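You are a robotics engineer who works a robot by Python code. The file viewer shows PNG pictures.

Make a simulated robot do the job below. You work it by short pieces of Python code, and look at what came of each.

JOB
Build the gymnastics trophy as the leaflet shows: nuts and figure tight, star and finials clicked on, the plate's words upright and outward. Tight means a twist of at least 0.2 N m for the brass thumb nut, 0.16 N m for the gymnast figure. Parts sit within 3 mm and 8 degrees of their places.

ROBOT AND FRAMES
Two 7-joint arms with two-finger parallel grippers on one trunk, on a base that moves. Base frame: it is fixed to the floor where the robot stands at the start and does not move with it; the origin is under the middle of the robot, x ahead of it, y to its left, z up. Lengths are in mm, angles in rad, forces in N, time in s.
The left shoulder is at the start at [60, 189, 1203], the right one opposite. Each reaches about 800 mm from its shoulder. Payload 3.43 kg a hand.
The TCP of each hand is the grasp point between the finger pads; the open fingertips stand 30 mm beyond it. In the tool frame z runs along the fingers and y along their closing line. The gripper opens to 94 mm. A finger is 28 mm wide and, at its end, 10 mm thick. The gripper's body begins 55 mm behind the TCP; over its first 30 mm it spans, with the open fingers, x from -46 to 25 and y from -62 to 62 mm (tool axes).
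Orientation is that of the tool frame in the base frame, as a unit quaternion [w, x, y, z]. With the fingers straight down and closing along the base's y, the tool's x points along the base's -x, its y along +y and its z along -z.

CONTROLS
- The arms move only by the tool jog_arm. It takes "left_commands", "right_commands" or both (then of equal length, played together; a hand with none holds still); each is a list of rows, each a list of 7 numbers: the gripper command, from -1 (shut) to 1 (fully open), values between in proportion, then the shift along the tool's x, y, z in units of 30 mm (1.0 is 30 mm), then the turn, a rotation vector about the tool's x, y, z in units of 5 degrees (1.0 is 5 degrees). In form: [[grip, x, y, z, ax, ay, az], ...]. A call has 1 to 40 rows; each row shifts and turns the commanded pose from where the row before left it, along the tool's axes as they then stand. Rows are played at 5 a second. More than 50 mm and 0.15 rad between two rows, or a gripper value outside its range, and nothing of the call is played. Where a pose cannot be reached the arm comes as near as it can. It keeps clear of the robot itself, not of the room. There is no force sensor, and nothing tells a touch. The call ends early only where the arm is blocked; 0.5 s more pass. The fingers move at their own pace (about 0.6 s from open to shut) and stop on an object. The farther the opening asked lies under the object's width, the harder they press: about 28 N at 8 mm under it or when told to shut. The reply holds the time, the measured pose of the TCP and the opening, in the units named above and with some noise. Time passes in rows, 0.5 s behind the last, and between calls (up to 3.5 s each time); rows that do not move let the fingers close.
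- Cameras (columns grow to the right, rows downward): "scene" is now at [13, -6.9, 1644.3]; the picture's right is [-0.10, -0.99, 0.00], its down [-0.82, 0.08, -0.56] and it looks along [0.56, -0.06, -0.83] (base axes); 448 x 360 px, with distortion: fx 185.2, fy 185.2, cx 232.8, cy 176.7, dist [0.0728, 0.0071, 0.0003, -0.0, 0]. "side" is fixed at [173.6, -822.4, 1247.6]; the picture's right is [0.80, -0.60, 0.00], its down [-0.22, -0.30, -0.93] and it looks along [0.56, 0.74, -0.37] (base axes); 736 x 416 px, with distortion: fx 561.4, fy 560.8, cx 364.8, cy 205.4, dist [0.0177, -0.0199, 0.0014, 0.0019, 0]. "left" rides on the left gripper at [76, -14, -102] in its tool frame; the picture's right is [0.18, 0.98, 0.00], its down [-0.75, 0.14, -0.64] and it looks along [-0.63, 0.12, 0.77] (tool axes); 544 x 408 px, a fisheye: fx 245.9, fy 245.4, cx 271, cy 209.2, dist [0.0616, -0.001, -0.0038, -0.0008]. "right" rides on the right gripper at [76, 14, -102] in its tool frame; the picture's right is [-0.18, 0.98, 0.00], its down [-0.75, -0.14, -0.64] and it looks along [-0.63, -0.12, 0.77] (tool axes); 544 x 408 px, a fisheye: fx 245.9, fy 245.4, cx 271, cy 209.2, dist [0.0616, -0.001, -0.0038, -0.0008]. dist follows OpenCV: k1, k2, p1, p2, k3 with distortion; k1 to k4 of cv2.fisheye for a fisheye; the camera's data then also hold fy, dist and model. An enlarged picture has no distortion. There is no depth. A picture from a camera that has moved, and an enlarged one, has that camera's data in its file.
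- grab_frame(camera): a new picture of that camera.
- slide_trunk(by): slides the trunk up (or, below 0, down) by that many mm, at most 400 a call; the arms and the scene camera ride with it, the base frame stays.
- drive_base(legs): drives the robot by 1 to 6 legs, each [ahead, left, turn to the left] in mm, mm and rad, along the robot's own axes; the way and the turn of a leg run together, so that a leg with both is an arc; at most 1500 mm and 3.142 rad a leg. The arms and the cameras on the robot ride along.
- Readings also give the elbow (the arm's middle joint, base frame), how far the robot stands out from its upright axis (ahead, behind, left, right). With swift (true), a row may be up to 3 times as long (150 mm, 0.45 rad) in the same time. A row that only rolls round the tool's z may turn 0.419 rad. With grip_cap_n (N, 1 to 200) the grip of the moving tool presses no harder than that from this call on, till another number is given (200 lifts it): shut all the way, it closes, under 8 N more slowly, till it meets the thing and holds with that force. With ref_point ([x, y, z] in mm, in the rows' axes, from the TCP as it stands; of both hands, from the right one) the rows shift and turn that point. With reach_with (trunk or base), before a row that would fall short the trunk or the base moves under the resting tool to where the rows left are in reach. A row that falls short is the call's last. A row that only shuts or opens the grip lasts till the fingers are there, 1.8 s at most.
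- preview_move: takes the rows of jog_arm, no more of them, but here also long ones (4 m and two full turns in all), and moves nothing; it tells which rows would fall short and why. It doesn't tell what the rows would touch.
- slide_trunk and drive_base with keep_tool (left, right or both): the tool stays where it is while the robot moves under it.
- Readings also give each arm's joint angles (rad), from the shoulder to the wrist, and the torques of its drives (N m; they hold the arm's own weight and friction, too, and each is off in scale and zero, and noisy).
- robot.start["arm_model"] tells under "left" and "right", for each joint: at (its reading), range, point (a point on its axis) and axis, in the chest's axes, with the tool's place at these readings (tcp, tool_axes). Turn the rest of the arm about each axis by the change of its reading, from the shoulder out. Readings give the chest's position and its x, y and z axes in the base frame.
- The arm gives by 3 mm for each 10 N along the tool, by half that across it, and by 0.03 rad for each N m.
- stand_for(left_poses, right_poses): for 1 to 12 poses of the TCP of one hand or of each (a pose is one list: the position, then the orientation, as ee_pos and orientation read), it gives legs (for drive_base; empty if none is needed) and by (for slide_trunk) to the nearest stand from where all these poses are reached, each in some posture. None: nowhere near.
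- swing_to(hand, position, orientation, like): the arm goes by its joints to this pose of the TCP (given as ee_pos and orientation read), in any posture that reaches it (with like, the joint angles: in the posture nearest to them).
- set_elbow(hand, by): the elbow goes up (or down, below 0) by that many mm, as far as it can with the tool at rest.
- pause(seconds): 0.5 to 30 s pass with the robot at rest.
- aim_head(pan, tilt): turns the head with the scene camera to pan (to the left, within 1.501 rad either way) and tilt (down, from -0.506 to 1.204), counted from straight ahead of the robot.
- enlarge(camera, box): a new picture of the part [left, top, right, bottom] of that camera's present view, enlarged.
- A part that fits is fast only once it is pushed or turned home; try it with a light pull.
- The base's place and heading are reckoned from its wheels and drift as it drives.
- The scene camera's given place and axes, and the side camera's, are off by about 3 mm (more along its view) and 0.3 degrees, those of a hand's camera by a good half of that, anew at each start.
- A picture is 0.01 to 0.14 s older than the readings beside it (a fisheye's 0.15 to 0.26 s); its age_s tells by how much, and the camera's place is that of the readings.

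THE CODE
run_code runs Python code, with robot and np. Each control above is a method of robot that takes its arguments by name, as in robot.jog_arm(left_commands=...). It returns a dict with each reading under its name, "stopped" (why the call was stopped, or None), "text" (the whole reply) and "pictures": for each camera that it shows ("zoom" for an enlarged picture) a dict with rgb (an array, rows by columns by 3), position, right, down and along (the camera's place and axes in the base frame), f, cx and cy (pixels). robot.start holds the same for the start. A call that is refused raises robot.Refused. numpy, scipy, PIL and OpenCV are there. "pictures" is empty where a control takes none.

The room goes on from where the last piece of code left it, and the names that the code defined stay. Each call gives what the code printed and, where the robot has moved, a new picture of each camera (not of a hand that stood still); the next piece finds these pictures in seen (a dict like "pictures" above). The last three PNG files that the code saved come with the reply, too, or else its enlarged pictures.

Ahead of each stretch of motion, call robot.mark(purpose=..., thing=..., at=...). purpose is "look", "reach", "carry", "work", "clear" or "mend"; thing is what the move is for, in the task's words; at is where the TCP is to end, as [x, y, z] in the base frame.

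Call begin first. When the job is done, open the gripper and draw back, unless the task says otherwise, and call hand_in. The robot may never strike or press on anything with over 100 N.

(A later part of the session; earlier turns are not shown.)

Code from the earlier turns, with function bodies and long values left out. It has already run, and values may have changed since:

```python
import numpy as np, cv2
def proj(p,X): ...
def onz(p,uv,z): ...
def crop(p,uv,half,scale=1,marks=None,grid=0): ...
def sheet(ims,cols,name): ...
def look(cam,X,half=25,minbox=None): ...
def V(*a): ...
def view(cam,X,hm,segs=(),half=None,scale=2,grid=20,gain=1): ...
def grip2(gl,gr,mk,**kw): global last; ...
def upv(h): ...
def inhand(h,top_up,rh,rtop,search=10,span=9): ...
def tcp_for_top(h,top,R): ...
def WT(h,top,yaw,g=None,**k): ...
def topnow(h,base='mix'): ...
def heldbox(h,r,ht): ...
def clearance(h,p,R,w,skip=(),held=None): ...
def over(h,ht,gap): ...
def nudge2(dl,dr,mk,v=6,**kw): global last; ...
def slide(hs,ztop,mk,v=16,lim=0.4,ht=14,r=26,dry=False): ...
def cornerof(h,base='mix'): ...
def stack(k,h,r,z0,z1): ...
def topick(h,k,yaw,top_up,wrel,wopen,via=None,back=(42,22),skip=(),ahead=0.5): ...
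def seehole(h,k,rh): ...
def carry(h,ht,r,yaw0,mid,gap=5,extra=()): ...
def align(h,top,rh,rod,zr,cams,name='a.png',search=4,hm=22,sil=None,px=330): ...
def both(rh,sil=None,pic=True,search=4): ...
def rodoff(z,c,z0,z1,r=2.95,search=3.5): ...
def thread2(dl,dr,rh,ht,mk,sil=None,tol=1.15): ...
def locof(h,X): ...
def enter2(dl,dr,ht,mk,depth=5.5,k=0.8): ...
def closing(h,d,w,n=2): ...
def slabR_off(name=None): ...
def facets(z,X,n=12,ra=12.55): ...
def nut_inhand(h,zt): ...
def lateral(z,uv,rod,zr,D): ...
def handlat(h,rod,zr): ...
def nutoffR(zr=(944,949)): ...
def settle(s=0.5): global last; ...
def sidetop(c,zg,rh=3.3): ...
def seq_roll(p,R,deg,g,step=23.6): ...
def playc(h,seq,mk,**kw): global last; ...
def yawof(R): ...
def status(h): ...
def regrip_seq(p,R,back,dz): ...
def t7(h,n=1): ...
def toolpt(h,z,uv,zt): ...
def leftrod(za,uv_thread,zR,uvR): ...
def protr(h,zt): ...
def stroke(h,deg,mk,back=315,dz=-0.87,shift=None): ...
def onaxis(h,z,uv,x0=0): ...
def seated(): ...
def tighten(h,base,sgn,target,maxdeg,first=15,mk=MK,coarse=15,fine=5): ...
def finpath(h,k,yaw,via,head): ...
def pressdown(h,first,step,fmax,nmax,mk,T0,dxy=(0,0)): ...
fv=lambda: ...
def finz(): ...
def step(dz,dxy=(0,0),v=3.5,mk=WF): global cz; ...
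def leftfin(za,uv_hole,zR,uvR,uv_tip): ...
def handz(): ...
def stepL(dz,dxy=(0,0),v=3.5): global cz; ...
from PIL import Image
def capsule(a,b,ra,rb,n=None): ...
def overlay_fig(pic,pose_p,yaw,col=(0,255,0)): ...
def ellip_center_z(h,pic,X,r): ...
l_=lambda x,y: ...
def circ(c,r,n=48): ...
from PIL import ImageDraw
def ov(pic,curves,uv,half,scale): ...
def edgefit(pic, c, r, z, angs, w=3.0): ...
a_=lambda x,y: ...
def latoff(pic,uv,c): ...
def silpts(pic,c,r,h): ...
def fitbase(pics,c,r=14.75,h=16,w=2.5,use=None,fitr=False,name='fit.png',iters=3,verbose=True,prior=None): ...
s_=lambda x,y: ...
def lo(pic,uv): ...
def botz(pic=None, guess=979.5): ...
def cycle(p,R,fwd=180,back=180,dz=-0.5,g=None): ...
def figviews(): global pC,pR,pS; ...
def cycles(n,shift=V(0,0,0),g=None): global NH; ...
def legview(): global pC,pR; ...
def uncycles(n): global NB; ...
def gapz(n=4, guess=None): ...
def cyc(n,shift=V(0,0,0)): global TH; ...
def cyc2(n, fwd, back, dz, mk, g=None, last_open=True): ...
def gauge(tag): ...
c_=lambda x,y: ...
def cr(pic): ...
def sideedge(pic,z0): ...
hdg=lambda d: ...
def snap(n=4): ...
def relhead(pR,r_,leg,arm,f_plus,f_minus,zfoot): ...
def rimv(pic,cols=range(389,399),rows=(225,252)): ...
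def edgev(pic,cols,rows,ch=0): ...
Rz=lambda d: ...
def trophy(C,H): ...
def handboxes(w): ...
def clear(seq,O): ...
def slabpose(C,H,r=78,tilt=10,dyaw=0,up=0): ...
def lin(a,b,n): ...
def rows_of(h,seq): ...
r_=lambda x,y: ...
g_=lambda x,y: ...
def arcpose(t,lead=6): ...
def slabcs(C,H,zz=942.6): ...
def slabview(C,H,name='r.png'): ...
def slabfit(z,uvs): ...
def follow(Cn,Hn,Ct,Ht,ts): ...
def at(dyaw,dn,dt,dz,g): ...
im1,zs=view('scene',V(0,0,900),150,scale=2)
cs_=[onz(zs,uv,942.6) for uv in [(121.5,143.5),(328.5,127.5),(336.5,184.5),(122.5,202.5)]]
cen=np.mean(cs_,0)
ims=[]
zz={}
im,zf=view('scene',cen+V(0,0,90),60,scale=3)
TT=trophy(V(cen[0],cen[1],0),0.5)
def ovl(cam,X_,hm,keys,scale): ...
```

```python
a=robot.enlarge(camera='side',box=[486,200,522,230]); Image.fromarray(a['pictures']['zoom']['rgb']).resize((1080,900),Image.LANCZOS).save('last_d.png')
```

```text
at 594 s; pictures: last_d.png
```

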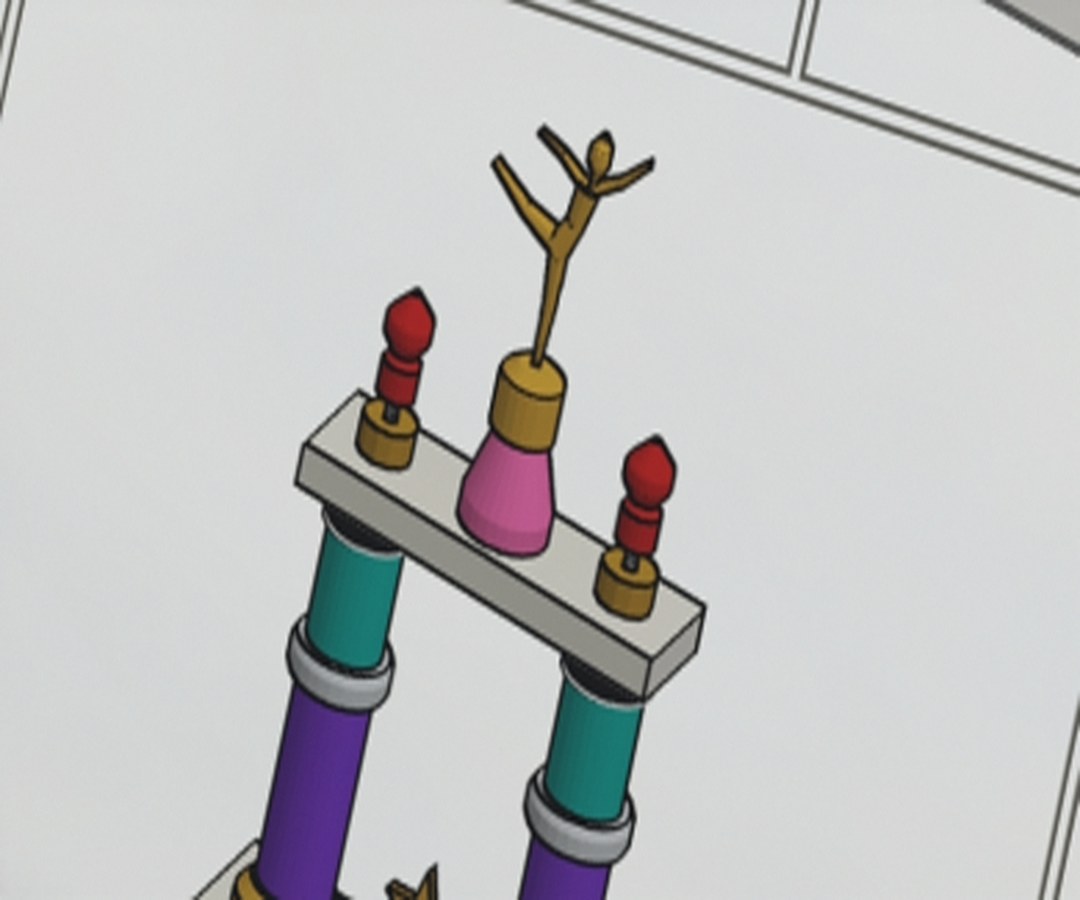

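Request:
hand_in()

```text
Handed in.
```

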